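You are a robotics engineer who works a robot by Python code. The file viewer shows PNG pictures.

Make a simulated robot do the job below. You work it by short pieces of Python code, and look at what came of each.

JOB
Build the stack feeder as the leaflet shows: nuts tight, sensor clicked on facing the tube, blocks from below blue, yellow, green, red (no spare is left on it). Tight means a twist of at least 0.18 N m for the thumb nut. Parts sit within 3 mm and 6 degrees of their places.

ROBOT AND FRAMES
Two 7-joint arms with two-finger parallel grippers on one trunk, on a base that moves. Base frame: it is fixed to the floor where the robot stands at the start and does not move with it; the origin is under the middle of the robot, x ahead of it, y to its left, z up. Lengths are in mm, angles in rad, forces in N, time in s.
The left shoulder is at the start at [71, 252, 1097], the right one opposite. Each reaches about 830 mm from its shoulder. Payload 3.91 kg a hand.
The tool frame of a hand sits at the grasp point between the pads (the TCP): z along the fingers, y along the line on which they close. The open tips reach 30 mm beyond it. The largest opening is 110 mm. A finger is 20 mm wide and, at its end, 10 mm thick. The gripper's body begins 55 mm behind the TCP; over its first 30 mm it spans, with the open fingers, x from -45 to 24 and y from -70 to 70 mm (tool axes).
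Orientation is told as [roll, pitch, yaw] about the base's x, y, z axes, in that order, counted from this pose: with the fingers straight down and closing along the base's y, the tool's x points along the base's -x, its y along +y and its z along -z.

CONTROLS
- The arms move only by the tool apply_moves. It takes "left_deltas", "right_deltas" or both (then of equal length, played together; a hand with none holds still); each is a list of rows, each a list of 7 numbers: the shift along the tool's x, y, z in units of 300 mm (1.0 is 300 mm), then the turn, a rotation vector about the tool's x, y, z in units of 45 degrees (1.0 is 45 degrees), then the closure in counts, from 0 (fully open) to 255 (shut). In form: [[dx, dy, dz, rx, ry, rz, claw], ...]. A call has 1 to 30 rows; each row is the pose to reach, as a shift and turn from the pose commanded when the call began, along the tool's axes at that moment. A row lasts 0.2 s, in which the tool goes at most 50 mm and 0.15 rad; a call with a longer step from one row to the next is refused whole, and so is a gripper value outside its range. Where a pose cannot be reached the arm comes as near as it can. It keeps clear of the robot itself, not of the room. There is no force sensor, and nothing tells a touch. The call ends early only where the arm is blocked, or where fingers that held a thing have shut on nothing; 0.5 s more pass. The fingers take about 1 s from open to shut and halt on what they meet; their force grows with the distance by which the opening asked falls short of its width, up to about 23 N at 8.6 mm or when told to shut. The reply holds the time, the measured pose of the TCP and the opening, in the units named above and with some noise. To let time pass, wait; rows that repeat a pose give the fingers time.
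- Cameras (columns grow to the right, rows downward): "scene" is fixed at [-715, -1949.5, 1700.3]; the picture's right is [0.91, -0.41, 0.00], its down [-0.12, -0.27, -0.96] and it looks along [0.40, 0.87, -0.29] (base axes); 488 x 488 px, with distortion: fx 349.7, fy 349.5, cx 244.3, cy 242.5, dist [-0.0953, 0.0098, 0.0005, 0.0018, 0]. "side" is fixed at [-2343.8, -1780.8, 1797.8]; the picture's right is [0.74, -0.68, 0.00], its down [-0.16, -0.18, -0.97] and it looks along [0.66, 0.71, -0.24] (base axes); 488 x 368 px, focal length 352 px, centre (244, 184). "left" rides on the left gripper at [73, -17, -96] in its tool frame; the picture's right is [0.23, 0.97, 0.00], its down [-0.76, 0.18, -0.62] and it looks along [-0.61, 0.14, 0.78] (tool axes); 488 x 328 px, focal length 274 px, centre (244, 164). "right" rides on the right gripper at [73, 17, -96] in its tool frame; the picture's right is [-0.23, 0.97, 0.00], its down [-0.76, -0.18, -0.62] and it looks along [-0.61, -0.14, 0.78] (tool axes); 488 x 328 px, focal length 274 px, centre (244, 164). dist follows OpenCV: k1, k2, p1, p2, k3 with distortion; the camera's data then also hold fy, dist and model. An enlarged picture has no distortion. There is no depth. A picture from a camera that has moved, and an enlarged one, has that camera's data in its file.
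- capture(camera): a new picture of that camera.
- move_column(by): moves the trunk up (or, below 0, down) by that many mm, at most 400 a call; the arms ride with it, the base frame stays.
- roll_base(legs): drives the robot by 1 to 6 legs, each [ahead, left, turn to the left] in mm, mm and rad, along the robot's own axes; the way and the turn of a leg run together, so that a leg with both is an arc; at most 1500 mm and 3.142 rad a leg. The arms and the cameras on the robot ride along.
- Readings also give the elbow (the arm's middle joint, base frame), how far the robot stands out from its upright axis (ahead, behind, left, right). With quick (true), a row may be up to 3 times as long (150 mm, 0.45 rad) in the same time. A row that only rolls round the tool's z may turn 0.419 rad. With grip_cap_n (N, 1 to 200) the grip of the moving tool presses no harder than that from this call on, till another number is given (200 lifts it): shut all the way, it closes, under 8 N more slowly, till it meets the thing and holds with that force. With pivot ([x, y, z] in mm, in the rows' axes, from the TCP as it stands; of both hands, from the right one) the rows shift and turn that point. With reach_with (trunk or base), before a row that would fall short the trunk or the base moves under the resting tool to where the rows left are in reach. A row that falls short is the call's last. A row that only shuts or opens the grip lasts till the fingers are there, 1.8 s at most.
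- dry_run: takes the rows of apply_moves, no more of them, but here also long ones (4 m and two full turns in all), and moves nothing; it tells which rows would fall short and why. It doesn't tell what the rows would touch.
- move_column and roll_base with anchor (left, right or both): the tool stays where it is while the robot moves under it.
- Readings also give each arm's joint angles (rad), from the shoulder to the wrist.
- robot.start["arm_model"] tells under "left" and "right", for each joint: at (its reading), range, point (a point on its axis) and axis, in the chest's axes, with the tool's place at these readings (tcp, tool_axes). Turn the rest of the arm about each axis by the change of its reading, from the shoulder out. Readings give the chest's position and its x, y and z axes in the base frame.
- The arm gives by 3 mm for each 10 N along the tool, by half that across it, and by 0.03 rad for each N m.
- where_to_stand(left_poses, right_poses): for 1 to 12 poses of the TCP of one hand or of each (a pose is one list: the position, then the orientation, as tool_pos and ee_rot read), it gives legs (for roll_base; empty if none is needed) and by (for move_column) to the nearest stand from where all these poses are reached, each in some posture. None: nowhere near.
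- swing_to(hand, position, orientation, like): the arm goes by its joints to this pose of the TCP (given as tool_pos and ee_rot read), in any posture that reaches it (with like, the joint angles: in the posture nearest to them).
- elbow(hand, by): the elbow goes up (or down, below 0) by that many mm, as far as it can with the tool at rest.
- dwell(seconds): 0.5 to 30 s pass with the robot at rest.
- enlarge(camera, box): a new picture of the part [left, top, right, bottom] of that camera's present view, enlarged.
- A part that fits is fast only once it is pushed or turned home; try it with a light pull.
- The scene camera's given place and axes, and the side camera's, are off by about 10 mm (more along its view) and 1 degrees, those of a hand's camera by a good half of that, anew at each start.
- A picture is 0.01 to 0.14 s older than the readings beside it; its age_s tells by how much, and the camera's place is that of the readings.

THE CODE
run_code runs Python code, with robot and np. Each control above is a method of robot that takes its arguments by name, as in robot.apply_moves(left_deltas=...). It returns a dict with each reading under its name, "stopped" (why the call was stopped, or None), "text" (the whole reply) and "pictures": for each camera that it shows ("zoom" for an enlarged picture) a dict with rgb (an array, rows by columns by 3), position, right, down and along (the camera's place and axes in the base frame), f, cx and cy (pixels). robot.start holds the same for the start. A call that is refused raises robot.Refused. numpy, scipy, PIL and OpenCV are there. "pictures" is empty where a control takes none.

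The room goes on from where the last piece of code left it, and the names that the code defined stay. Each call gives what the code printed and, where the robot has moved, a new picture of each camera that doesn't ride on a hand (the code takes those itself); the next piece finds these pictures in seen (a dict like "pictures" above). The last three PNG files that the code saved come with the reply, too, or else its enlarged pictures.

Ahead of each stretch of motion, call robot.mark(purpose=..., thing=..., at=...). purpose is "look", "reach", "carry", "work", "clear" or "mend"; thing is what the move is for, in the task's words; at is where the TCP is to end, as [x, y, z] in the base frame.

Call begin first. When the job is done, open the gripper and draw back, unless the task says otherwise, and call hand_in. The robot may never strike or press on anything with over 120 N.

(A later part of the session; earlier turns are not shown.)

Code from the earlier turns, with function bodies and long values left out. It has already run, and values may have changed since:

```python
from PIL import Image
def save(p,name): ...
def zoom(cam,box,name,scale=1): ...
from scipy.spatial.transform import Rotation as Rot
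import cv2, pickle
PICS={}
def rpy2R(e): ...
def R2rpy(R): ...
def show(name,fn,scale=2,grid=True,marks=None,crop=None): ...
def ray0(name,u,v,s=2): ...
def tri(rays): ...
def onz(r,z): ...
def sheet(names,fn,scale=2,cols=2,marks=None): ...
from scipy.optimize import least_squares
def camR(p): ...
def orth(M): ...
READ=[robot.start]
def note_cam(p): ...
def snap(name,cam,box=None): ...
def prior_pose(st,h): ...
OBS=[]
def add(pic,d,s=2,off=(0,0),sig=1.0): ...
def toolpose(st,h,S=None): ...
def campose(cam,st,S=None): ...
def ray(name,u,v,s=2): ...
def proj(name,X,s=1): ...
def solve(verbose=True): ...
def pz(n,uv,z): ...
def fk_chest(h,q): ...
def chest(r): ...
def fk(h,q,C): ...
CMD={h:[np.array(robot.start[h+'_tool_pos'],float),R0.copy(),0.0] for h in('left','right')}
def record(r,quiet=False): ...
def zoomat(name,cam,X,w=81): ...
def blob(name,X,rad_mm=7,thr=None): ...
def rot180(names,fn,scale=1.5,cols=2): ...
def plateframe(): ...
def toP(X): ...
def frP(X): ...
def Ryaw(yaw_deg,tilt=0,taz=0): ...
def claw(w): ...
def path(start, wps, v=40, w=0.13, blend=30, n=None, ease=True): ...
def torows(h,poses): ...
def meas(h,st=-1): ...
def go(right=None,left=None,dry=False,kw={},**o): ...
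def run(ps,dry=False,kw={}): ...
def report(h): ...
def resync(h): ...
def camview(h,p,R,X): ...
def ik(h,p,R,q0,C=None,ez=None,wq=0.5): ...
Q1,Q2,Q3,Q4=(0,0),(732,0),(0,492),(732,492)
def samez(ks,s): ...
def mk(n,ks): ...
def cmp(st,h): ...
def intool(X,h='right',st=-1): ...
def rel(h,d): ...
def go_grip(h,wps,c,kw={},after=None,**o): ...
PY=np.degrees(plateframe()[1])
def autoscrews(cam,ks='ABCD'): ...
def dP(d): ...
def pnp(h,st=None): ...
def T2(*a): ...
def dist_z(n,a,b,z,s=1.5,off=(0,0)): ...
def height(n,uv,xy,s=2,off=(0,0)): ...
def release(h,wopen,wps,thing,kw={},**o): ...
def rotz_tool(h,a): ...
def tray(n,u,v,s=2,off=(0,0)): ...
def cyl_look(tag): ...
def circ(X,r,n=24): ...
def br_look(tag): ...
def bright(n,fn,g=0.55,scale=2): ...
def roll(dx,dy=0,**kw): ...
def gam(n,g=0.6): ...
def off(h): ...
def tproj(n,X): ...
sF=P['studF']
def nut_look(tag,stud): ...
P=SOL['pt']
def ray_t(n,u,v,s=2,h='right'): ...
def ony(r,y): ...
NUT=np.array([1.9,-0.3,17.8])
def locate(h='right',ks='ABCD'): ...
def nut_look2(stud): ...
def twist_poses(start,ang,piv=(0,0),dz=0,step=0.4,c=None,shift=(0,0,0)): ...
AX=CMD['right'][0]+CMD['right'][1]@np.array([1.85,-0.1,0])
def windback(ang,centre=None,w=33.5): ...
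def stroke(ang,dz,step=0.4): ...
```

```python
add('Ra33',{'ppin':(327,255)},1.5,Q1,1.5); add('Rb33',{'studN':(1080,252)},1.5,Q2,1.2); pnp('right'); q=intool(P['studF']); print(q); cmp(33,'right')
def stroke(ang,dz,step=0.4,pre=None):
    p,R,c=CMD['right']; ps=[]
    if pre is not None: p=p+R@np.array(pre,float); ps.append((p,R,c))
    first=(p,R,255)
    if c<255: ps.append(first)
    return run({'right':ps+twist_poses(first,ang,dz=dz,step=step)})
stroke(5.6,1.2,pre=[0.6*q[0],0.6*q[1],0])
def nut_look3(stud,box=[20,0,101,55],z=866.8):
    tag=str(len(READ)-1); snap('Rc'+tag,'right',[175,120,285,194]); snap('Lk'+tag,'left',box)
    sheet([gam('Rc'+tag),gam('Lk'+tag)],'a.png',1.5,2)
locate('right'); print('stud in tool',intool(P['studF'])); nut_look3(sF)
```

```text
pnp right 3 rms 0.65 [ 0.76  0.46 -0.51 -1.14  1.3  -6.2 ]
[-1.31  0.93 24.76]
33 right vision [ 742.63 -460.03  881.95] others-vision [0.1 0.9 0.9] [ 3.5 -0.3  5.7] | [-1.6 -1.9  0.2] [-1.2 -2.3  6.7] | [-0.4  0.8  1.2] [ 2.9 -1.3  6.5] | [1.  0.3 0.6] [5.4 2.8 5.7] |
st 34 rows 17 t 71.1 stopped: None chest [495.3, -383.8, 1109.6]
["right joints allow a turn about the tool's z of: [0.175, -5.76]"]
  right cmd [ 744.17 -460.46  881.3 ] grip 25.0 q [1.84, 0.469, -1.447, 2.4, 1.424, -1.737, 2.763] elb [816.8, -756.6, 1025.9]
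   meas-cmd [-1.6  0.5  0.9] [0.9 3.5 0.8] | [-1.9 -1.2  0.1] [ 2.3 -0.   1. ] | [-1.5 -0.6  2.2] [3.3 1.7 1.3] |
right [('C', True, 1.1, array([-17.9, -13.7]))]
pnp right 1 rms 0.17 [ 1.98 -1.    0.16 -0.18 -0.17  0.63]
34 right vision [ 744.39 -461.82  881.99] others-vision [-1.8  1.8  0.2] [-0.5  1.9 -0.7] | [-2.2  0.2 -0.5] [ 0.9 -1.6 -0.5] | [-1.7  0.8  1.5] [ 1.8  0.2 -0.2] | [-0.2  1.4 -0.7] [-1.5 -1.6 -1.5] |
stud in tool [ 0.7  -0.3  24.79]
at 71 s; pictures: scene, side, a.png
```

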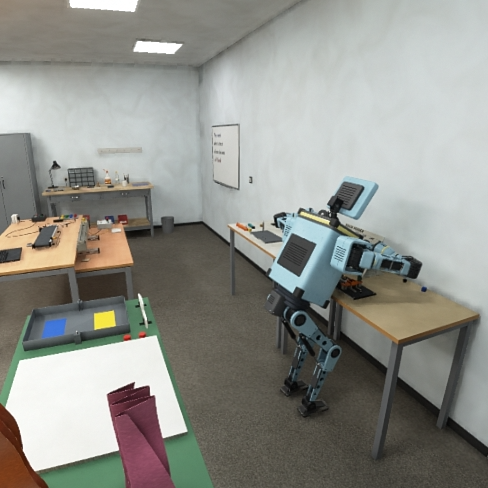

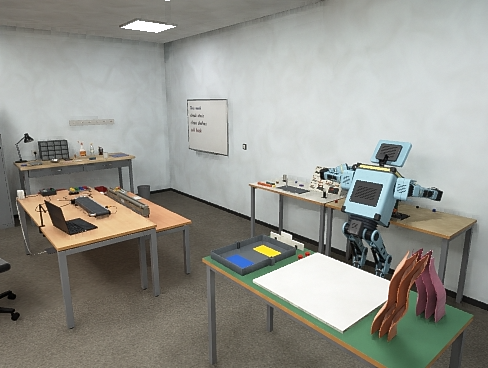

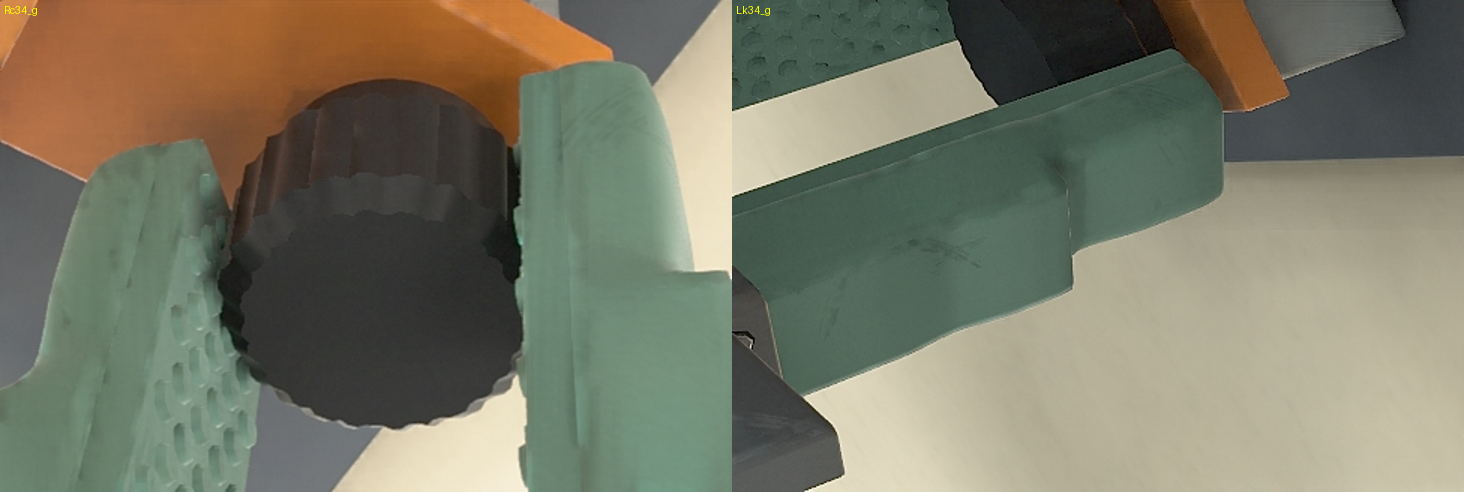

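```python
def nut_edge(n,row=6):
    g=PICS[n]['rgb'][row-3:row+4].astype(float).mean(0); s=g[:,1]
    return g
def nut_h_left(n,sxy,row=14):
    # leftmost dark nut pixel in this row -> height of the nut's top
    a=cv2.GaussianBlur(PICS[n]['rgb'].astype(np.float32),(0,0),0.8)[row]; s=a[:,1]
    best=None
    zs=np.arange(861,869,0.05); us=[]
    for z in zs:
        pts=proj(n,np.array(circ([*sxy[:2],z],10.9,200))); m=np.abs(pts[:,1]-row-.5)<1.5; us.append(pts[m,0].min() if m.any() else np.nan)
    us=np.array(us); lo,hi=int(np.nanmin(us))-3,int(np.nanmax(us))+3
    d=np.diff(s[lo:hi]); u=lo+np.argmin(d)+1
    return round(float(zs[np.nanargmin(np.abs(us-u))]),2),u
for n in('Lk33','Lk34'): PICS[n]['st']=27; print(n,nut_h_left(n,sF))
def cycle(dz=1.0):
    windback(5.6); stroke(5.6,dz)
    nut_look3(sF); n='Lk'+str(len(READ)-1); PICS[n]['st']=27; print('nut top',nut_h_left(n,sF))
cycle(); cycle()
```

```text
Lk33 (866.35, np.int64(142))
Lk34 (865.3, np.int64(147))
st 35 rows 16 t 74.9 stopped: None chest [495.6, -384.0, 1109.2]
["right joints allow a turn about the tool's z of: [5.76, -0.175]"]
  right cmd [ 744.17 -460.46  881.3 ] grip 33.9 q [2.059, 0.478, -1.641, 2.4, 1.485, -1.534, -2.817] elb [823.5, -760.1, 1085.4]
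   meas-cmd [ 0.5 -1.9  0.8] [ 3.1 -1.9 -0. ] | [-0.8 -3.  -0.3] [-1.4 -2.   1.2] | [ 0.2 -1.9  1.9] [ 1.8 -1.7  1.3] |
st 36 rows 16 t 78.8 stopped: None chest [495.5, -383.6, 1109.8]
["right joints allow a turn about the tool's z of: [0.175, -5.76]"]
  right cmd [ 744.17 -460.46  880.3 ] grip 25.1 q [1.829, 0.471, -1.443, 2.4, 1.415, -1.747, 2.763] elb [817.2, -756.5, 1020.5]
   meas-cmd [-0.1  0.5  0.1] [ 0.   0.  -5.2] | [-2.6 -1.7 -0.7] [-1.4 -3.3 -4.5] | [-0.6 -1.7  1.8] [-0.5 -0.7 -3.1] |
nut top (864.8, np.int64(149))
st 37 rows 16 t 82.6 stopped: None chest [495.5, -383.9, 1109.5]
["right joints allow a turn about the tool's z of: [5.76, -0.175]"]
  right cmd [ 744.17 -460.46  880.3 ] grip 33.2 q [2.056, 0.475, -1.644, 2.4, 1.48, -1.534, -2.813] elb [824.7, -756.9, 1085.9]
   meas-cmd [-0.1  1.  -0.2] [ 3.1 -1.9  1. ] | [-2.1 -1.2 -0.3] [-2.5 -3.3  1.5] | [-0.4 -1.3  1.8] [ 0.9 -2.5  0.6] |
st 38 rows 16 t 86.5 stopped: None chest [495.6, -384.0, 1109.2]
["right joints allow a turn about the tool's z of: [0.175, -5.76]"]
  right cmd [ 744.17 -460.46  879.3 ] grip 25.4 q [1.841, 0.468, -1.452, 2.398, 1.419, -1.74, 2.759] elb [815.8, -757.1, 1022.6]
   meas-cmd [ 0.  -1.   0.6] [-2.3 -2.   5.8] | [-1.7 -1.4  0.9] [-4.1 -3.5  5.3] | [-0.3 -1.3  2.5] [-2.2 -1.8  4.5] |
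nut top (864.0, np.int64(153))
at 86 s; pictures: scene, side, a.png
```

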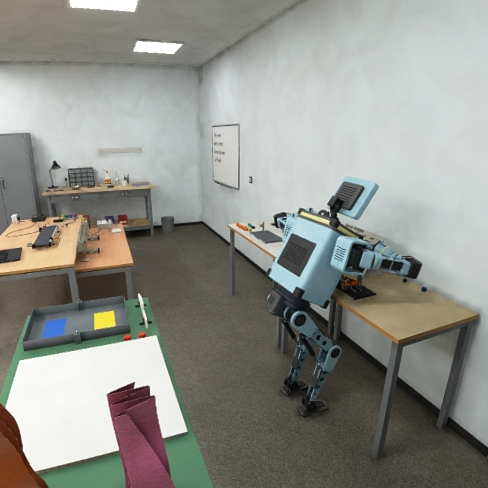

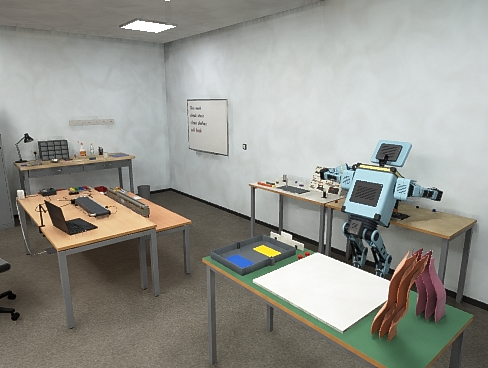

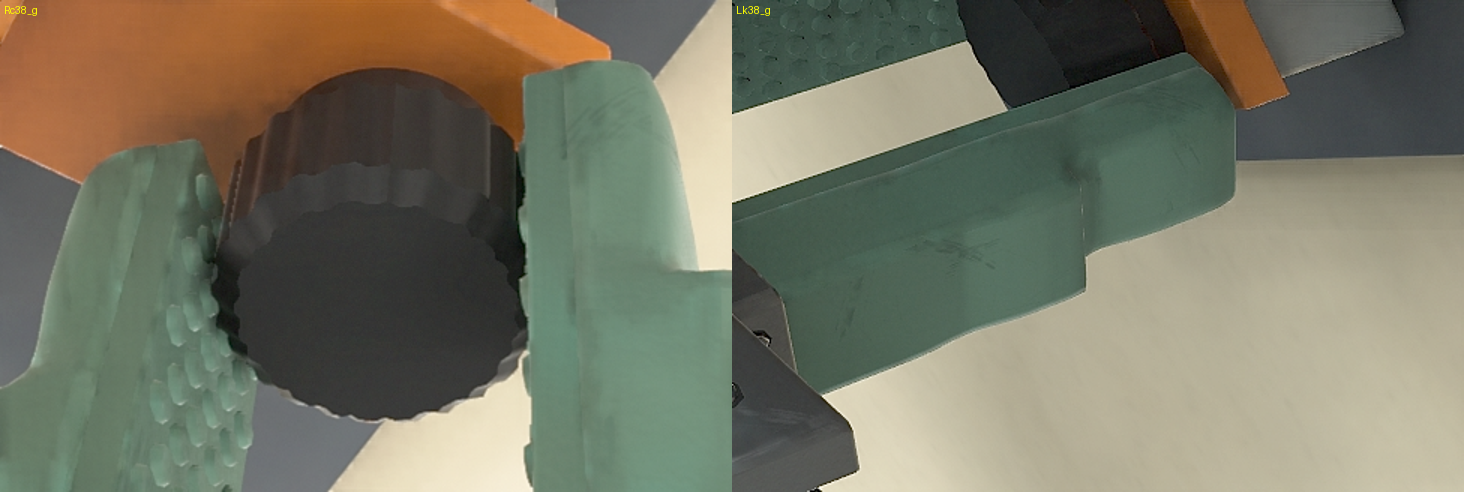

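```python
def cycle(dz=0.9,ang=5.6,wb=5.6,stud=None,box=[20,0,101,55],lst=27):
    stud=sF if stud is None else stud
    windback(wb); a='Rc'+str(len(READ)-1); snap(a,'right',[175,120,285,194]); la='Lk'+str(len(READ)-1); snap(la,'left',box)
    stroke(ang,dz); b='Rc'+str(len(READ)-1); snap(b,'right',[175,120,285,194]); n='Lk'+str(len(READ)-1); snap(n,'left',box)
    PICS[n]['st']=lst; PICS[la]['st']=lst
    sheet([gam(a,0.5),gam(b,0.5),gam(la),gam(n)],'a.png',1.5,2); return la,n
la,n=cycle(); print(nut_h_left(la,sF),nut_h_left(n,sF))
```

```text
st 39 rows 16 t 90.3 stopped: None chest [495.3, -382.2, 1108.4]
["right joints allow a turn about the tool's z of: [5.76, -0.175]"]
  right cmd [ 744.17 -460.46  879.3 ] grip 33.4 q [2.068, 0.473, -1.655, 2.402, 1.482, -1.525, -2.81] elb [825.8, -756.9, 1086.2]
   meas-cmd [-0.1 -0.9  0.2] [ 0.1 -3.  -0. ] | [-1.8 -2.6 -0.2] [-1.1 -4.3 -0.7] | [-1.3  0.1  1.5] [-1.  -3.4  1.8] |
st 40 rows 16 t 94.1 stopped: None chest [496.3, -384.8, 1108.3]
["right joints allow a turn about the tool's z of: [0.175, -5.76]"]
  right cmd [ 744.17 -460.46  878.4 ] grip 25.2 q [1.829, 0.469, -1.45, 2.396, 1.412, -1.744, 2.754] elb [817.3, -754.9, 1022.3]
   meas-cmd [-1.1 -1.   0.4] [-2.1  0.8  4.8] | [-2.7 -1.3  1.2] [-1.6  0.1  4.7] | [ 0.4 -2.4  0.3] [-2.8  1.   5. ] |
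(864.35, np.int64(151)) (863.75, np.int64(154))
at 94 s; pictures: scene, side, a.png
```

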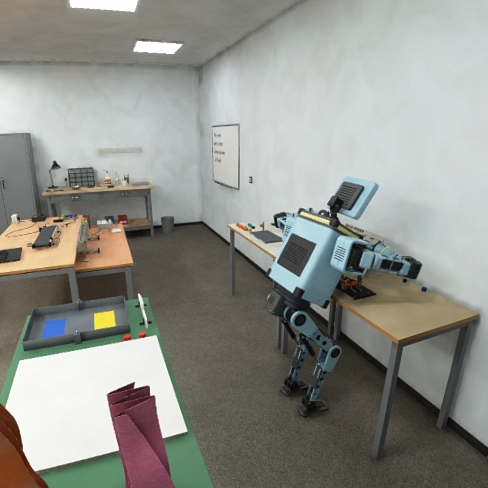

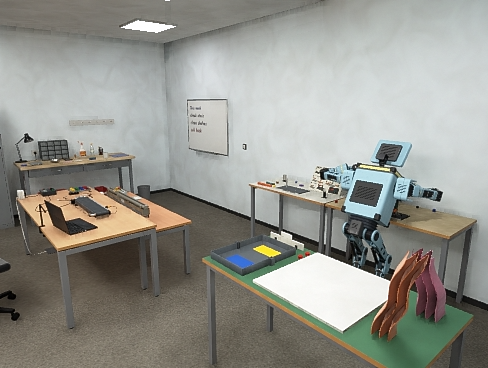

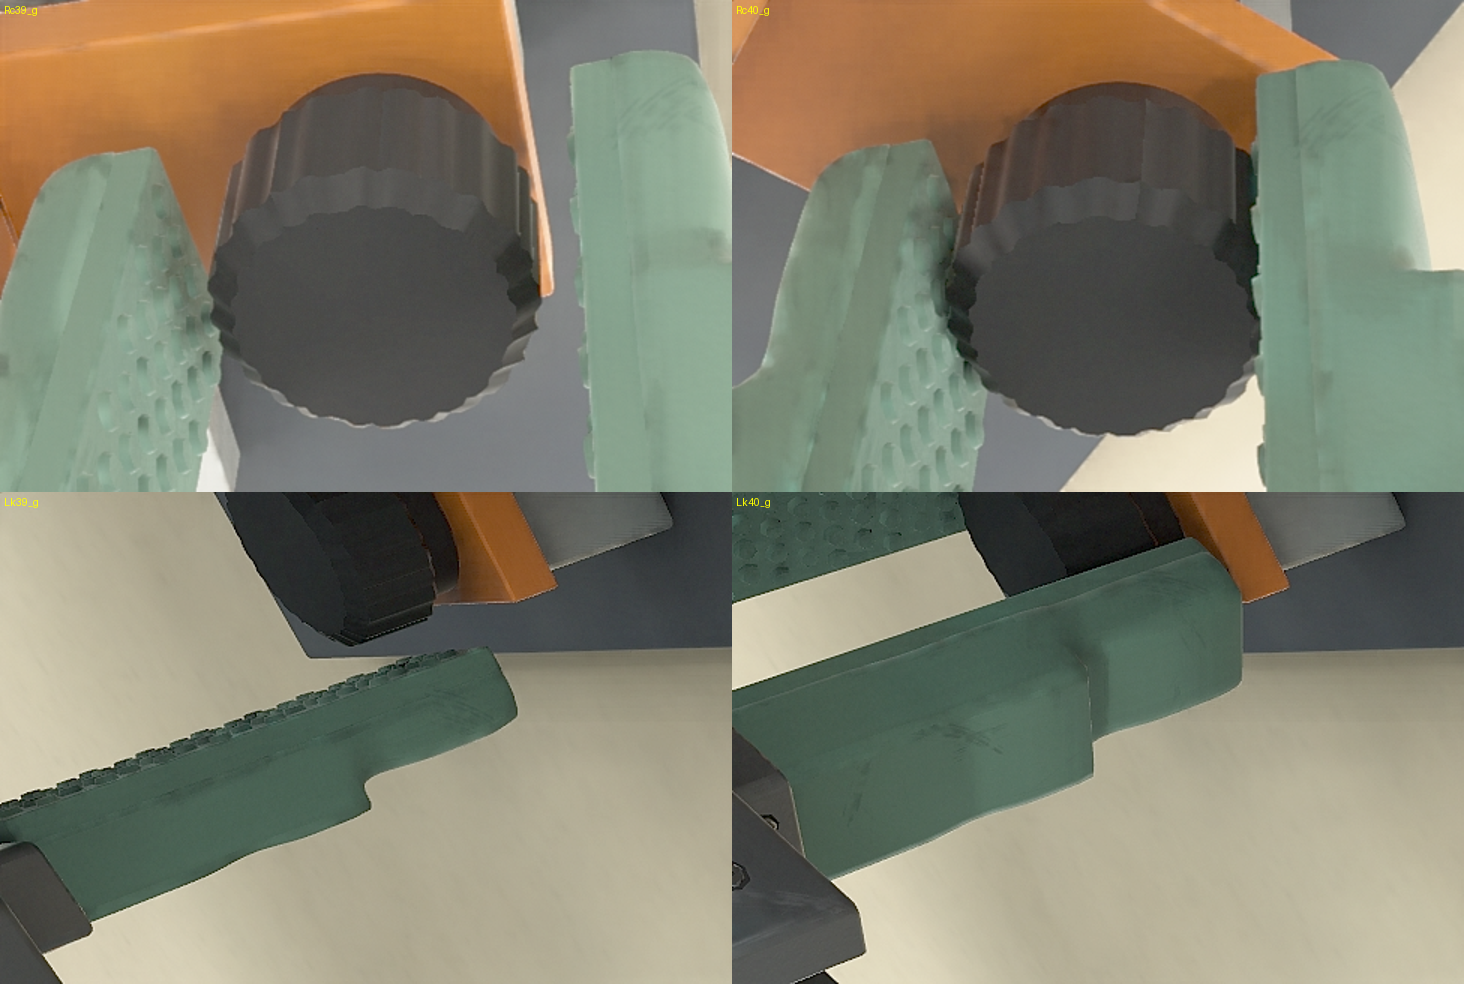

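```python
from scipy.ndimage import map_coordinates
def ribs(n,z=15.5,plot=False):
    g=cv2.GaussianBlur(PICS[n]['rgb'].astype(np.float32).mean(2),(0,0),0.7); g=np.log(g+5)
    th=np.deg2rad(np.arange(140,246,0.5)); rs=np.arange(7,15,0.04)
    X=np.stack([np.outer(np.cos(th),rs),np.outer(np.sin(th),rs),np.full((len(th),len(rs)),z)],-1)
    uv=tproj(n,X); a=map_coordinates(g,[uv[...,1]-.5,uv[...,0]-.5],order=1,mode='nearest')
    base=np.median(a[:,:25],1)[:,None]; r=rs[np.argmax(a-base>0.33,1)]
    x,y=r*np.cos(th),r*np.sin(th)
    s=least_squares(lambda c:np.hypot(x-c[0],y-c[1])-10.9,[0,0],loss='soft_l1',f_scale=0.3); c=s.x
    t=np.unwrap(np.arctan2(y-c[1],x-c[0])); e=np.clip(s.fun-np.polyval(np.polyfit(t,np.clip(s.fun,-.5,.5),3),t),-.4,.4)
    amp={N:(e*np.exp(1j*N*t)).mean() for N in range(16,30)}
    Nb=max(amp,key=lambda N:abs(amp[N]))
    return c,Nb,round(float(np.degrees(np.angle(amp[24]))/24),1),round(abs(amp[24]),3)
for n in ['Rc33','Rc34','Rc36','Rc38','Rc39','Rc40']: print(n,ribs(n))
z0=844.2
sheet([gam('Lk39'),gam('Lk33')],'a.png',2,1,marks={'Lk39_g':mk('Lk39',circ([*sF[:2],z0],11,24)+circ([*sF[:2],z0+18.4],10.9,24)+[P['pF_c']-[0,0,26]]),'Lk33_g':mk('Lk33',circ([*sF[:2],z0],11,24))})
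```

```text
Rc33 (array([-0.93,  0.39]), 24, -6.3, np.float64(0.084))
Rc34 (array([-0.52, -0.16]), 24, -5.9, np.float64(0.078))
Rc36 (array([ 0.56, -0.24]), 24, 0.4, np.float64(0.079))
Rc38 (array([ 0.45, -0.38]), 25, 2.3, np.float64(0.074))
Rc39 (array([-0.19, -0.6 ]), 24, -7.2, np.float64(0.082))
Rc40 (array([-1.24, -0.59]), 24, -7.4, np.float64(0.082))
at 94 s; pictures: a.png
```

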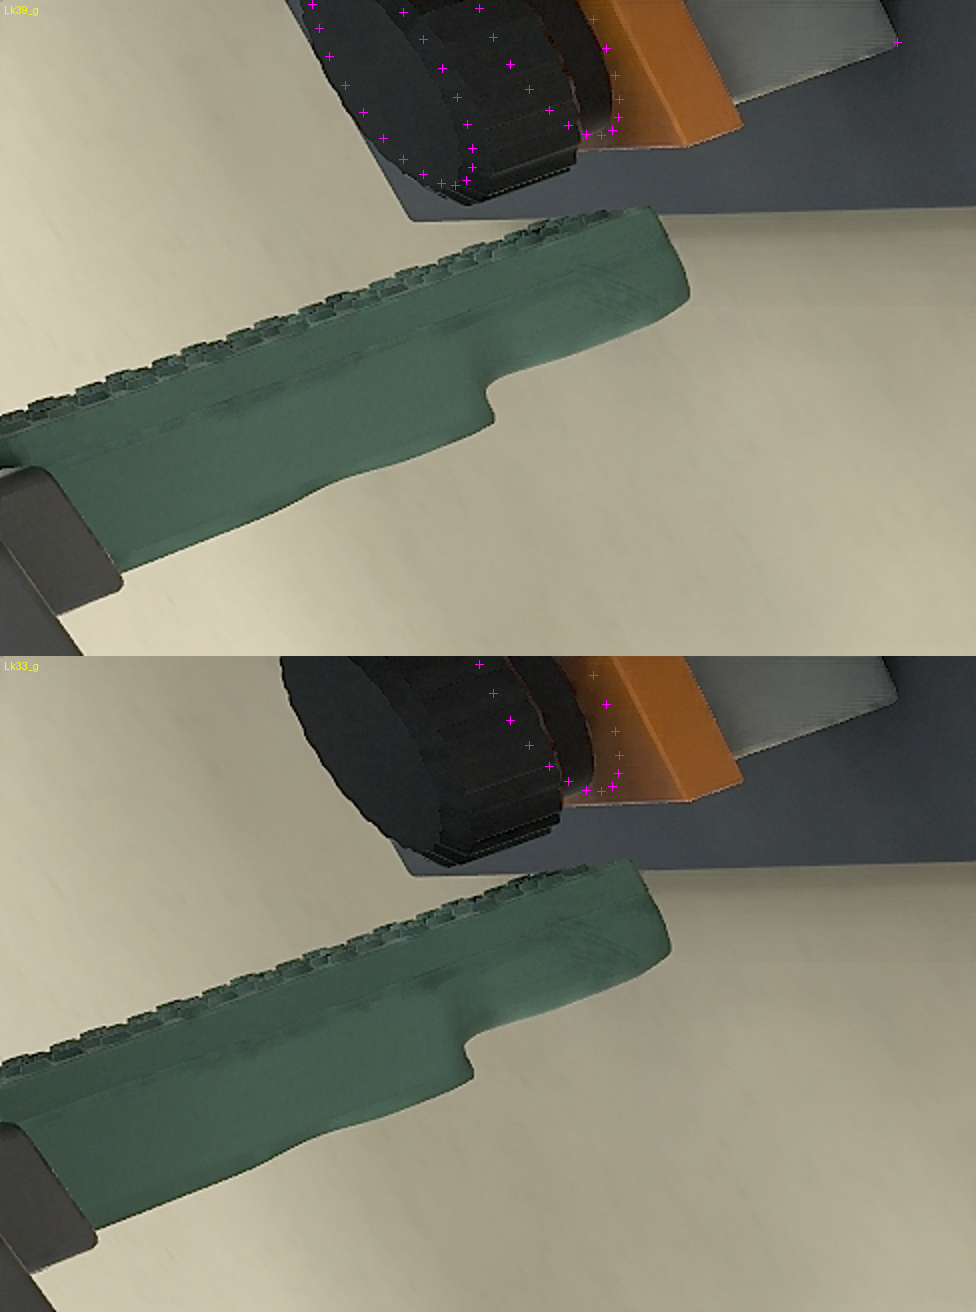

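```python
def lag(h='right'): return float(np.mean([Rot.from_matrix(m[1]@CMD[h][1].T).as_rotvec()[2] for m in meas(h)])*1000)
def nutcheck(box=[20,0,101,55],lst=27,stud=None):
    b='Rc'+str(len(READ)-1); snap(b,'right',[175,120,285,194]); n='Lk'+str(len(READ)-1); snap(n,'left',box); PICS[n]['st']=lst
    r=ribs(b); print('   ribs',r,'lag',round(lag(),1)); return r[2],b,n
windback(5.6); ph0,a,la=nutcheck(); print(nut_h_left(la,sF))
stroke(1.9,0.2); ph,b,n=nutcheck(); print(nut_h_left(n,sF))
sheet([gam(a,0.5),gam(b,0.5),gam(la),gam(n)],'a.png',1.5,2)
```

```text
st 41 rows 16 t 98.1 stopped: None chest [496.4, -384.9, 1108.4]
["right joints allow a turn about the tool's z of: [5.76, -0.175]"]
  right cmd [ 744.17 -460.46  878.4 ] grip 33.1 q [2.053, 0.471, -1.649, 2.398, 1.477, -1.534, -2.812] elb [824.2, -760.1, 1085.2]
   meas-cmd [-0.9 -1.   0.5] [-1.9 -3.1  2. ] | [-1.5 -1.3 -0.4] [-4.4 -2.1  1.8] | [-0.2 -2.   0.7] [-2.5 -0.4  1.9] |
   ribs (array([-1.28, -0.6 ]), 24, -2.8, np.float64(0.08)) lag 1.9
(864.35, np.int64(151))
st 42 rows 7 t 100.2 stopped: None chest [495.4, -383.6, 1107.4]
["right joints allow a turn about the tool's z of: [4.014, -2.094]"]
  right cmd [ 744.17 -460.46  878.2 ] grip 25.2 q [2.005, 0.476, -1.6, 2.4, 1.466, -1.58, -0.925] elb [822.4, -761.2, 1072.2]
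   meas-cmd [-0.8 -1.1  0.8] [ 1.9 -0.6  7.8] | [-2.2 -1.   0.7] [2.5 1.8 8.9] | [-1.2 -0.6  1.2] [1.5 0.3 9.3] |
   ribs (array([-1.37, -0.41]), 23, -4.9, np.float64(0.085)) lag 8.7
(864.0, np.int64(153))
at 100 s; pictures: scene, side, a.png
```

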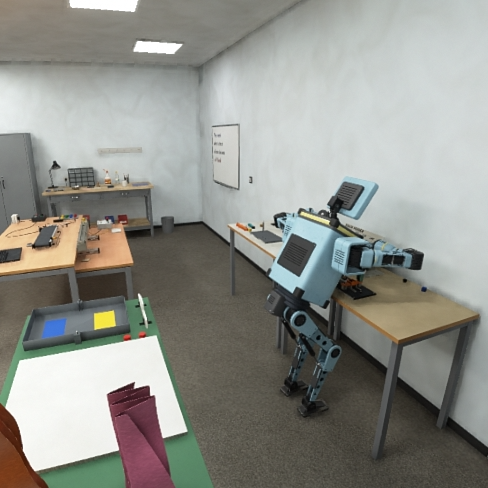

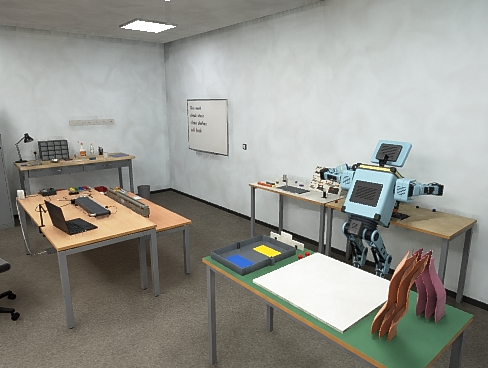

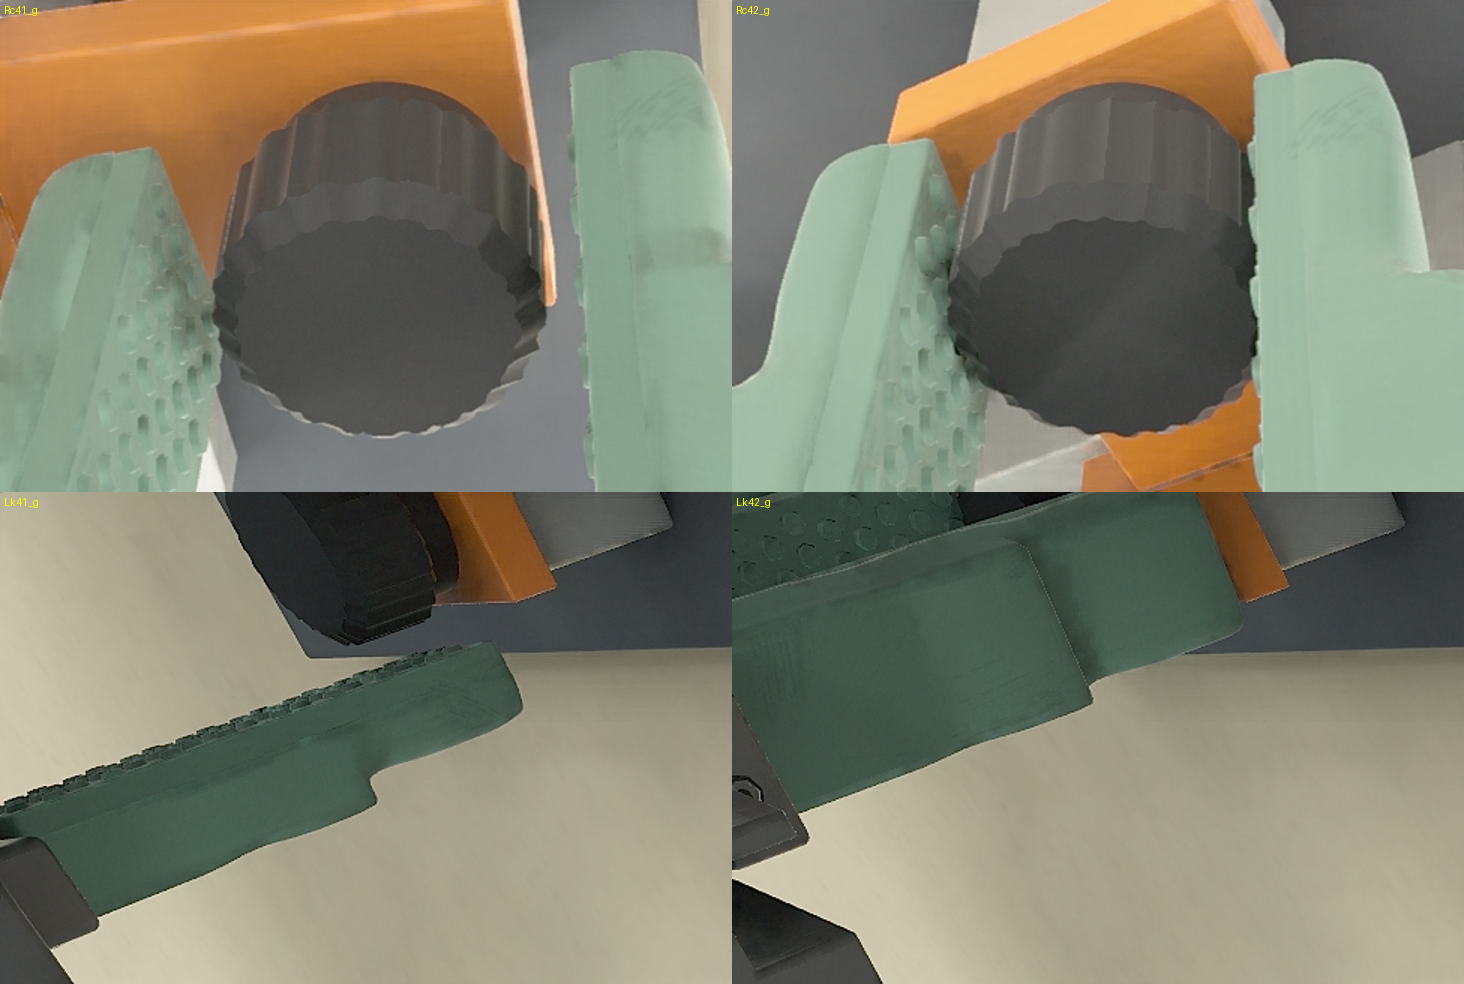

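```python
arcs={'R4n':('nut1',2,[(483,108),(520,86),(565,80),(650,103),(720,165),(747,225)]),'R9n':('nut2',1.5,[(187,100),(215,57),(310,23),(380,38),(408,62)]),'R25n':('nut1',2,[(395,92),(440,65),(497,54),(560,68),(612,104)])}
tops={'R4n':(494,353),'R9n':(353,263),'R25n':(494,342.5)}
def f(x):
    r=[]
    for n,(k,s,pts) in arcs.items():
        c=onz(ray(n,*tops[n],s),816.4)
        for u,v in pts: r.append(np.linalg.norm((onz(ray(n,u,v,s),816.4-x[1])-c)[:2])-x[0])
    return r
s=least_squares(f,[11,18.4]); print(s.x,np.round(s.fun,2))
print('table by blue',height('R24u',(1052,37),P['bl_a'],1.5,Q2),height('R24u',(1279,184),P['bl_b'],1.5,Q2))
locate('right'); print(intool(P['studF']))
zoomat('Sn','scene',sF,30); zoomat('Dn','side',sF,30); zoomat('Sm','scene',P['nut2'],30)
sheet([gam('Sn'),gam('Sm')],'a.png',1.5,marks={'Sn_g':mk('Sn',circ([*sF[:2],844.2],11,12)+circ([*sF[:2],862.6],10.9,12)),'Sm_g':mk('Sm',circ([*P['nut2'][:2],798],11,12)+circ([*P['nut2'][:2],816.4],10.9,12))})
snap('R','right'); show('R','b.png')
```

```text
[10.47 18.53] [-0.57 -0.48 -0.34 -0.45 -0.77  0.41  0.31  0.67  0.56  0.03 -0.02  0.21  0.26  0.3   0.05 -0.17]
table by blue [1058.42 -668.85  799.04] [1080.66 -659.44  799.26]
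right [('C', True, 1.06, array([-5.5, 10.6]))]
pnp right 1 rms 0.16 [ 0.77 -1.02 -0.64  0.01 -0.29  0.45]
42 right vision [ 743.47 -462.54  878.32] others-vision [-0.1  0.9  0.7] [-0.3 -0.9 -1. ] | [-1.5  1.1  0.6] [0.3 1.5 0.1] | [-0.5  1.4  1.1] [-0.7 -0.1  0.5] | [ 0.7  2.1 -0.1] [-2.2 -0.3 -8.8] |
[-0.09 -1.06 21.12]
at 100 s; pictures: a.png, b.png
```

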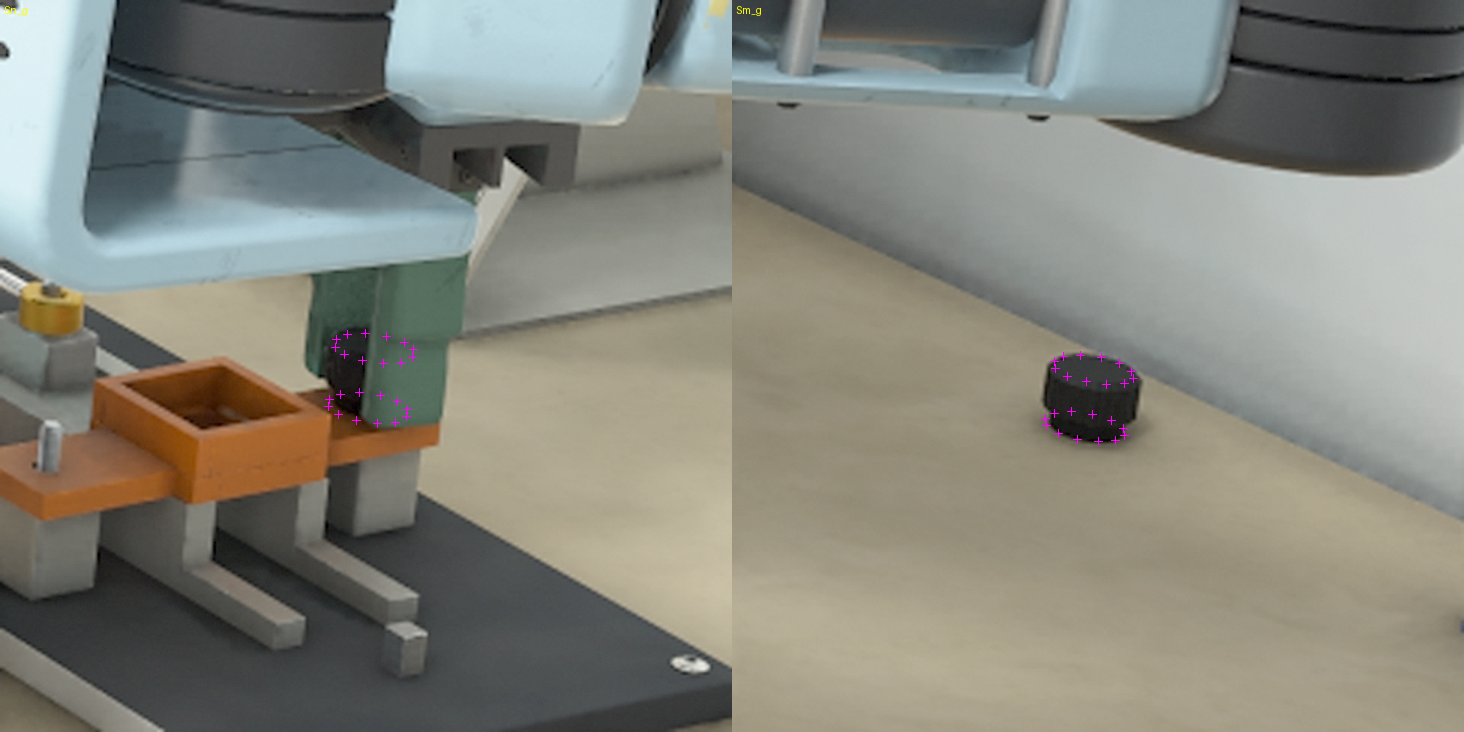

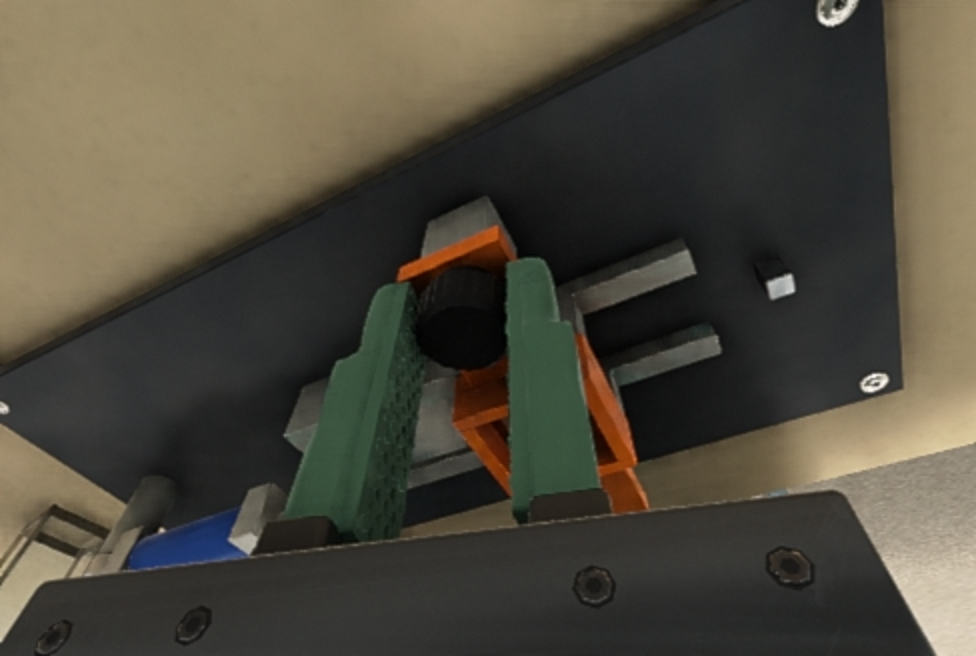

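```python
show(gam('Lk41',0.5),'a.png',6,crop=(260,0,390,90)); show(gam('Rc41',0.6),'b.png',3,crop=(100,0,400,130))
```

```text
at 100 s; pictures: a.png, b.png
```

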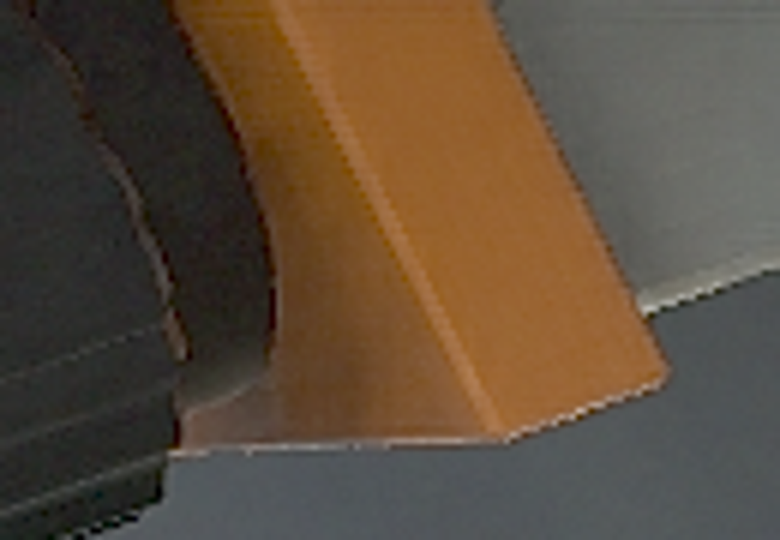

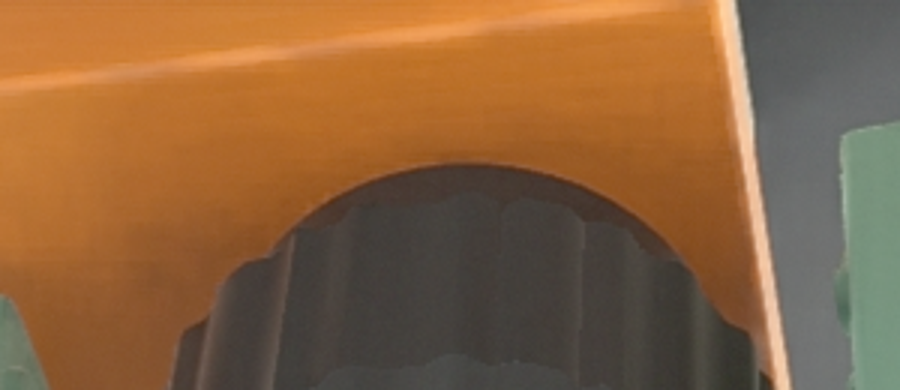

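```python
L=lambda u,v: toP(onz(ray('Lk41',260+u/6,v/6,1),844.2)); Rr=lambda u,v: toP(onz(ray('Rc41',100+u/3,v/3,1),844.2))
print('left edge',L(277,0),L(500,437),'foot',[L(*q) for q in [(173,0),(208,65),(242,150),(270,240),(276,320)]])
print('right edge',Rr(0,87),Rr(600,14),'foot',[Rr(*q) for q in [(295,225),(350,189),(410,168),(470,163),(540,172),(620,207),(680,260)]])
for n,uv in (('Lk41',(295,11)),('Rc41',(250,55))): d=ray(n,*uv,1)[1]; print(d,d[1]/d[2])
Image.new('RGB',(8,8)).save('a.png')
```

```text
left edge [ 53.92  16.65 844.2 ] [ 68.45  16.67 844.2 ] foot [array([ 53.64,   9.94, 844.2 ]), array([ 55.78,  10.03, 844.2 ]), array([ 58.57,   9.39, 844.2 ]), array([ 61.54,   8.16, 844.2 ]), array([ 64.18,   5.8 , 844.2 ])]
right edge [ 38.33  15.42 844.2 ] [ 62.78  15.3  844.2 ] foot [array([ 48.78,   7.27, 844.2 ]), array([ 51.37,   8.67, 844.2 ]), array([ 54.  ,   9.32, 844.2 ]), array([ 56.47,   9.21, 844.2 ]), array([ 59.24,   8.38, 844.2 ]), array([ 62.22,   6.24, 844.2 ]), array([ 64.31,   3.31, 844.2 ])]
[ 0.05 -0.88 -0.48] 1.8191528728393707
[-0.16 -0.51 -0.85] 0.6019549519741967
at 100 s; pictures: a.png
```

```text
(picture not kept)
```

```python
add('R',{'peg':(781,287),'D':(837,8)},2,Q1,0.6); OBS[:]=[o for o in OBS if not(o[0]=='R')]
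snap('Rw42','right')
go(right=[(CMD['right'][0]+[0,0,7],)],v=5)
ph,b,n=nutcheck(); snap('Rw43','right'); locate('right'); print(intool(P['studF']))
sheet([gam('Rc42',0.5),gam(b,0.5),gam('Lk42'),gam(n)],'a.png',1.5,2)
```

```text
st 43 rows 3 t 100.9 stopped: None chest [495.8, -383.3, 1107.3]
["right joints allow a turn about the tool's z of: [3.84, -2.094]"]
  right cmd [ 744.17 -460.46  885.2 ] grip 25.0 q [2.005, 0.478, -1.6, 2.4, 1.468, -1.58, -0.923] elb [822.1, -761.4, 1067.2]
   meas-cmd [-0.8 -1.1 -6.1] [0.2 4.1 1.8] | [-2.8 -2.  -6.8] [1.4 4.7 4.3] | [-0.9 -1.  -6. ] [0.5 2.7 5.3] |
   ribs (array([-1.4 , -0.51]), 23, -5.6, np.float64(0.084)) lag 3.8
right [('C', True, 1.05, array([3.1, 9.6]))]
pnp right 1 rms 0.13 [ 0.72 -0.17 -0.91  0.17 -0.35  0.22]
43 right vision [ 743.13 -462.19  877.82] others-vision [0.3 0.6 1.3] [-0.8  0.1 -1.5] | [-1.7 -0.2  0.5] [0.4 0.6 1. ] | [0.1 0.7 1.4] [-0.5 -1.3  2.1] | [1.  1.7 7.4] [-1.  -4.  -3.2] |
[ 0.39 -0.87 20.62]
at 101 s; pictures: scene, side, a.png
```

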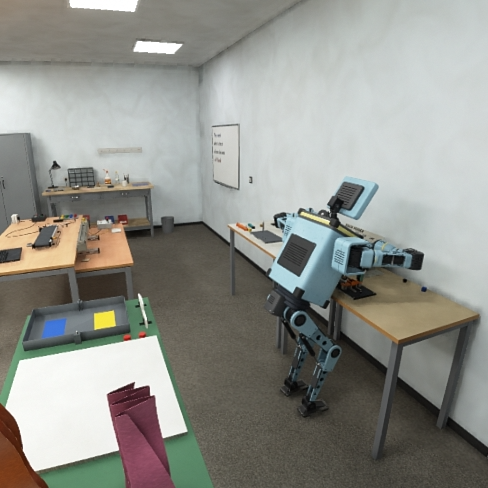

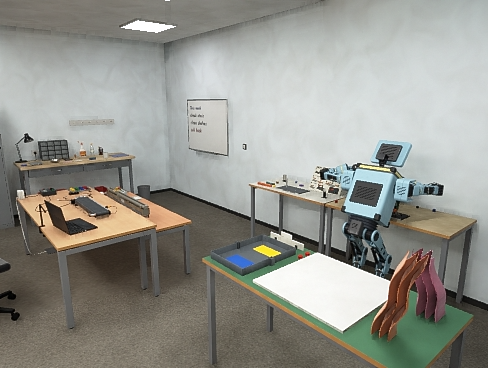

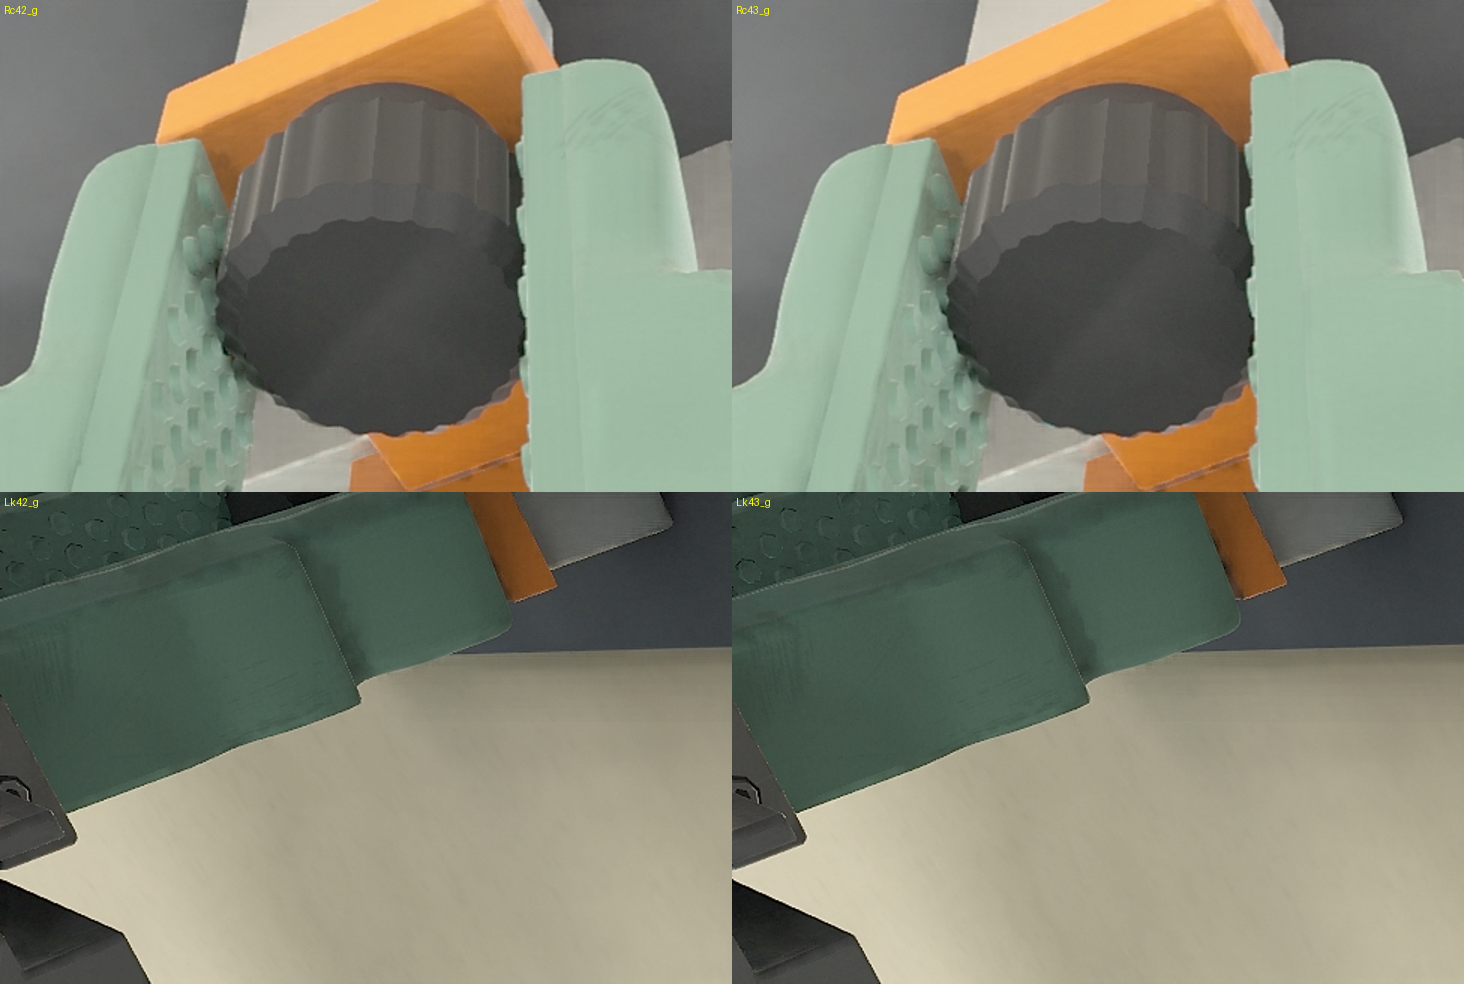

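```python
c=CMD['right'][0]
robot.mark(purpose='clear',thing='first thumb nut',at=c.tolist())
run({'right':[(c,CMD['right'][1],claw(36))]})
g2=P['nut2'].copy(); g2[2]=832
robot.mark(purpose='reach',thing='second thumb nut',at=g2.tolist())
go(right=[(c+[0,0,32],),([1010,-520,900],Ryaw(PY),claw(42)),(g2+[1,1,24],)],blend=14,w=0.145)
snap('R45n','right',[175,95,285,169]); show(gam('R45n'),'a.png',2,marks=mk('R45n',circ(P['nut2'],10.8,16)))
snap('Lk45','left',[20,0,101,55]); show(gam('Lk45'),'b.png')
```

```text
st 44 rows 1 t 101.6 stopped: None chest [495.5, -383.7, 1107.4]
["right joints allow a turn about the tool's z of: [3.84, -2.094]"]
  right cmd [ 744.17 -460.46  885.2 ] grip 36.0 q [2.018, 0.476, -1.587, 2.4, 1.487, -1.587, -0.918] elb [823.7, -760.8, 1074.7]
   meas-cmd [-0.2 -1.5  0.1] [ 2.9 -0.9  0.8] | [-3.  -1.6 -0.4] [0.1 1.8 1. ] | [-0.1 -1.1  0.5] [-0.7 -1.3  1.5] |
st 45 rows 24 t 106.8 stopped: None chest [496.3, -384.0, 1107.5]
["right joints allow a turn about the tool's z of: [2.094, -3.665]"]
  right cmd [1082.   -522.99  856.  ] grip 41.9 q [1.997, 0.33, -1.541, 1.077, 1.494, -1.522, 0.801] elb [838.5, -712.7, 1067.4]
   meas-cmd [-0.9 -2.5  2. ] [ 7.1  1.7 -2.4] | [-1.9 -2.1  2.2] [ 6.5 -1.3 -3.7] | [ 0.8 -1.5  4.4] [ 5.1  0.1 -3.2] |
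at 107 s; pictures: scene, side, a.png, b.png
```

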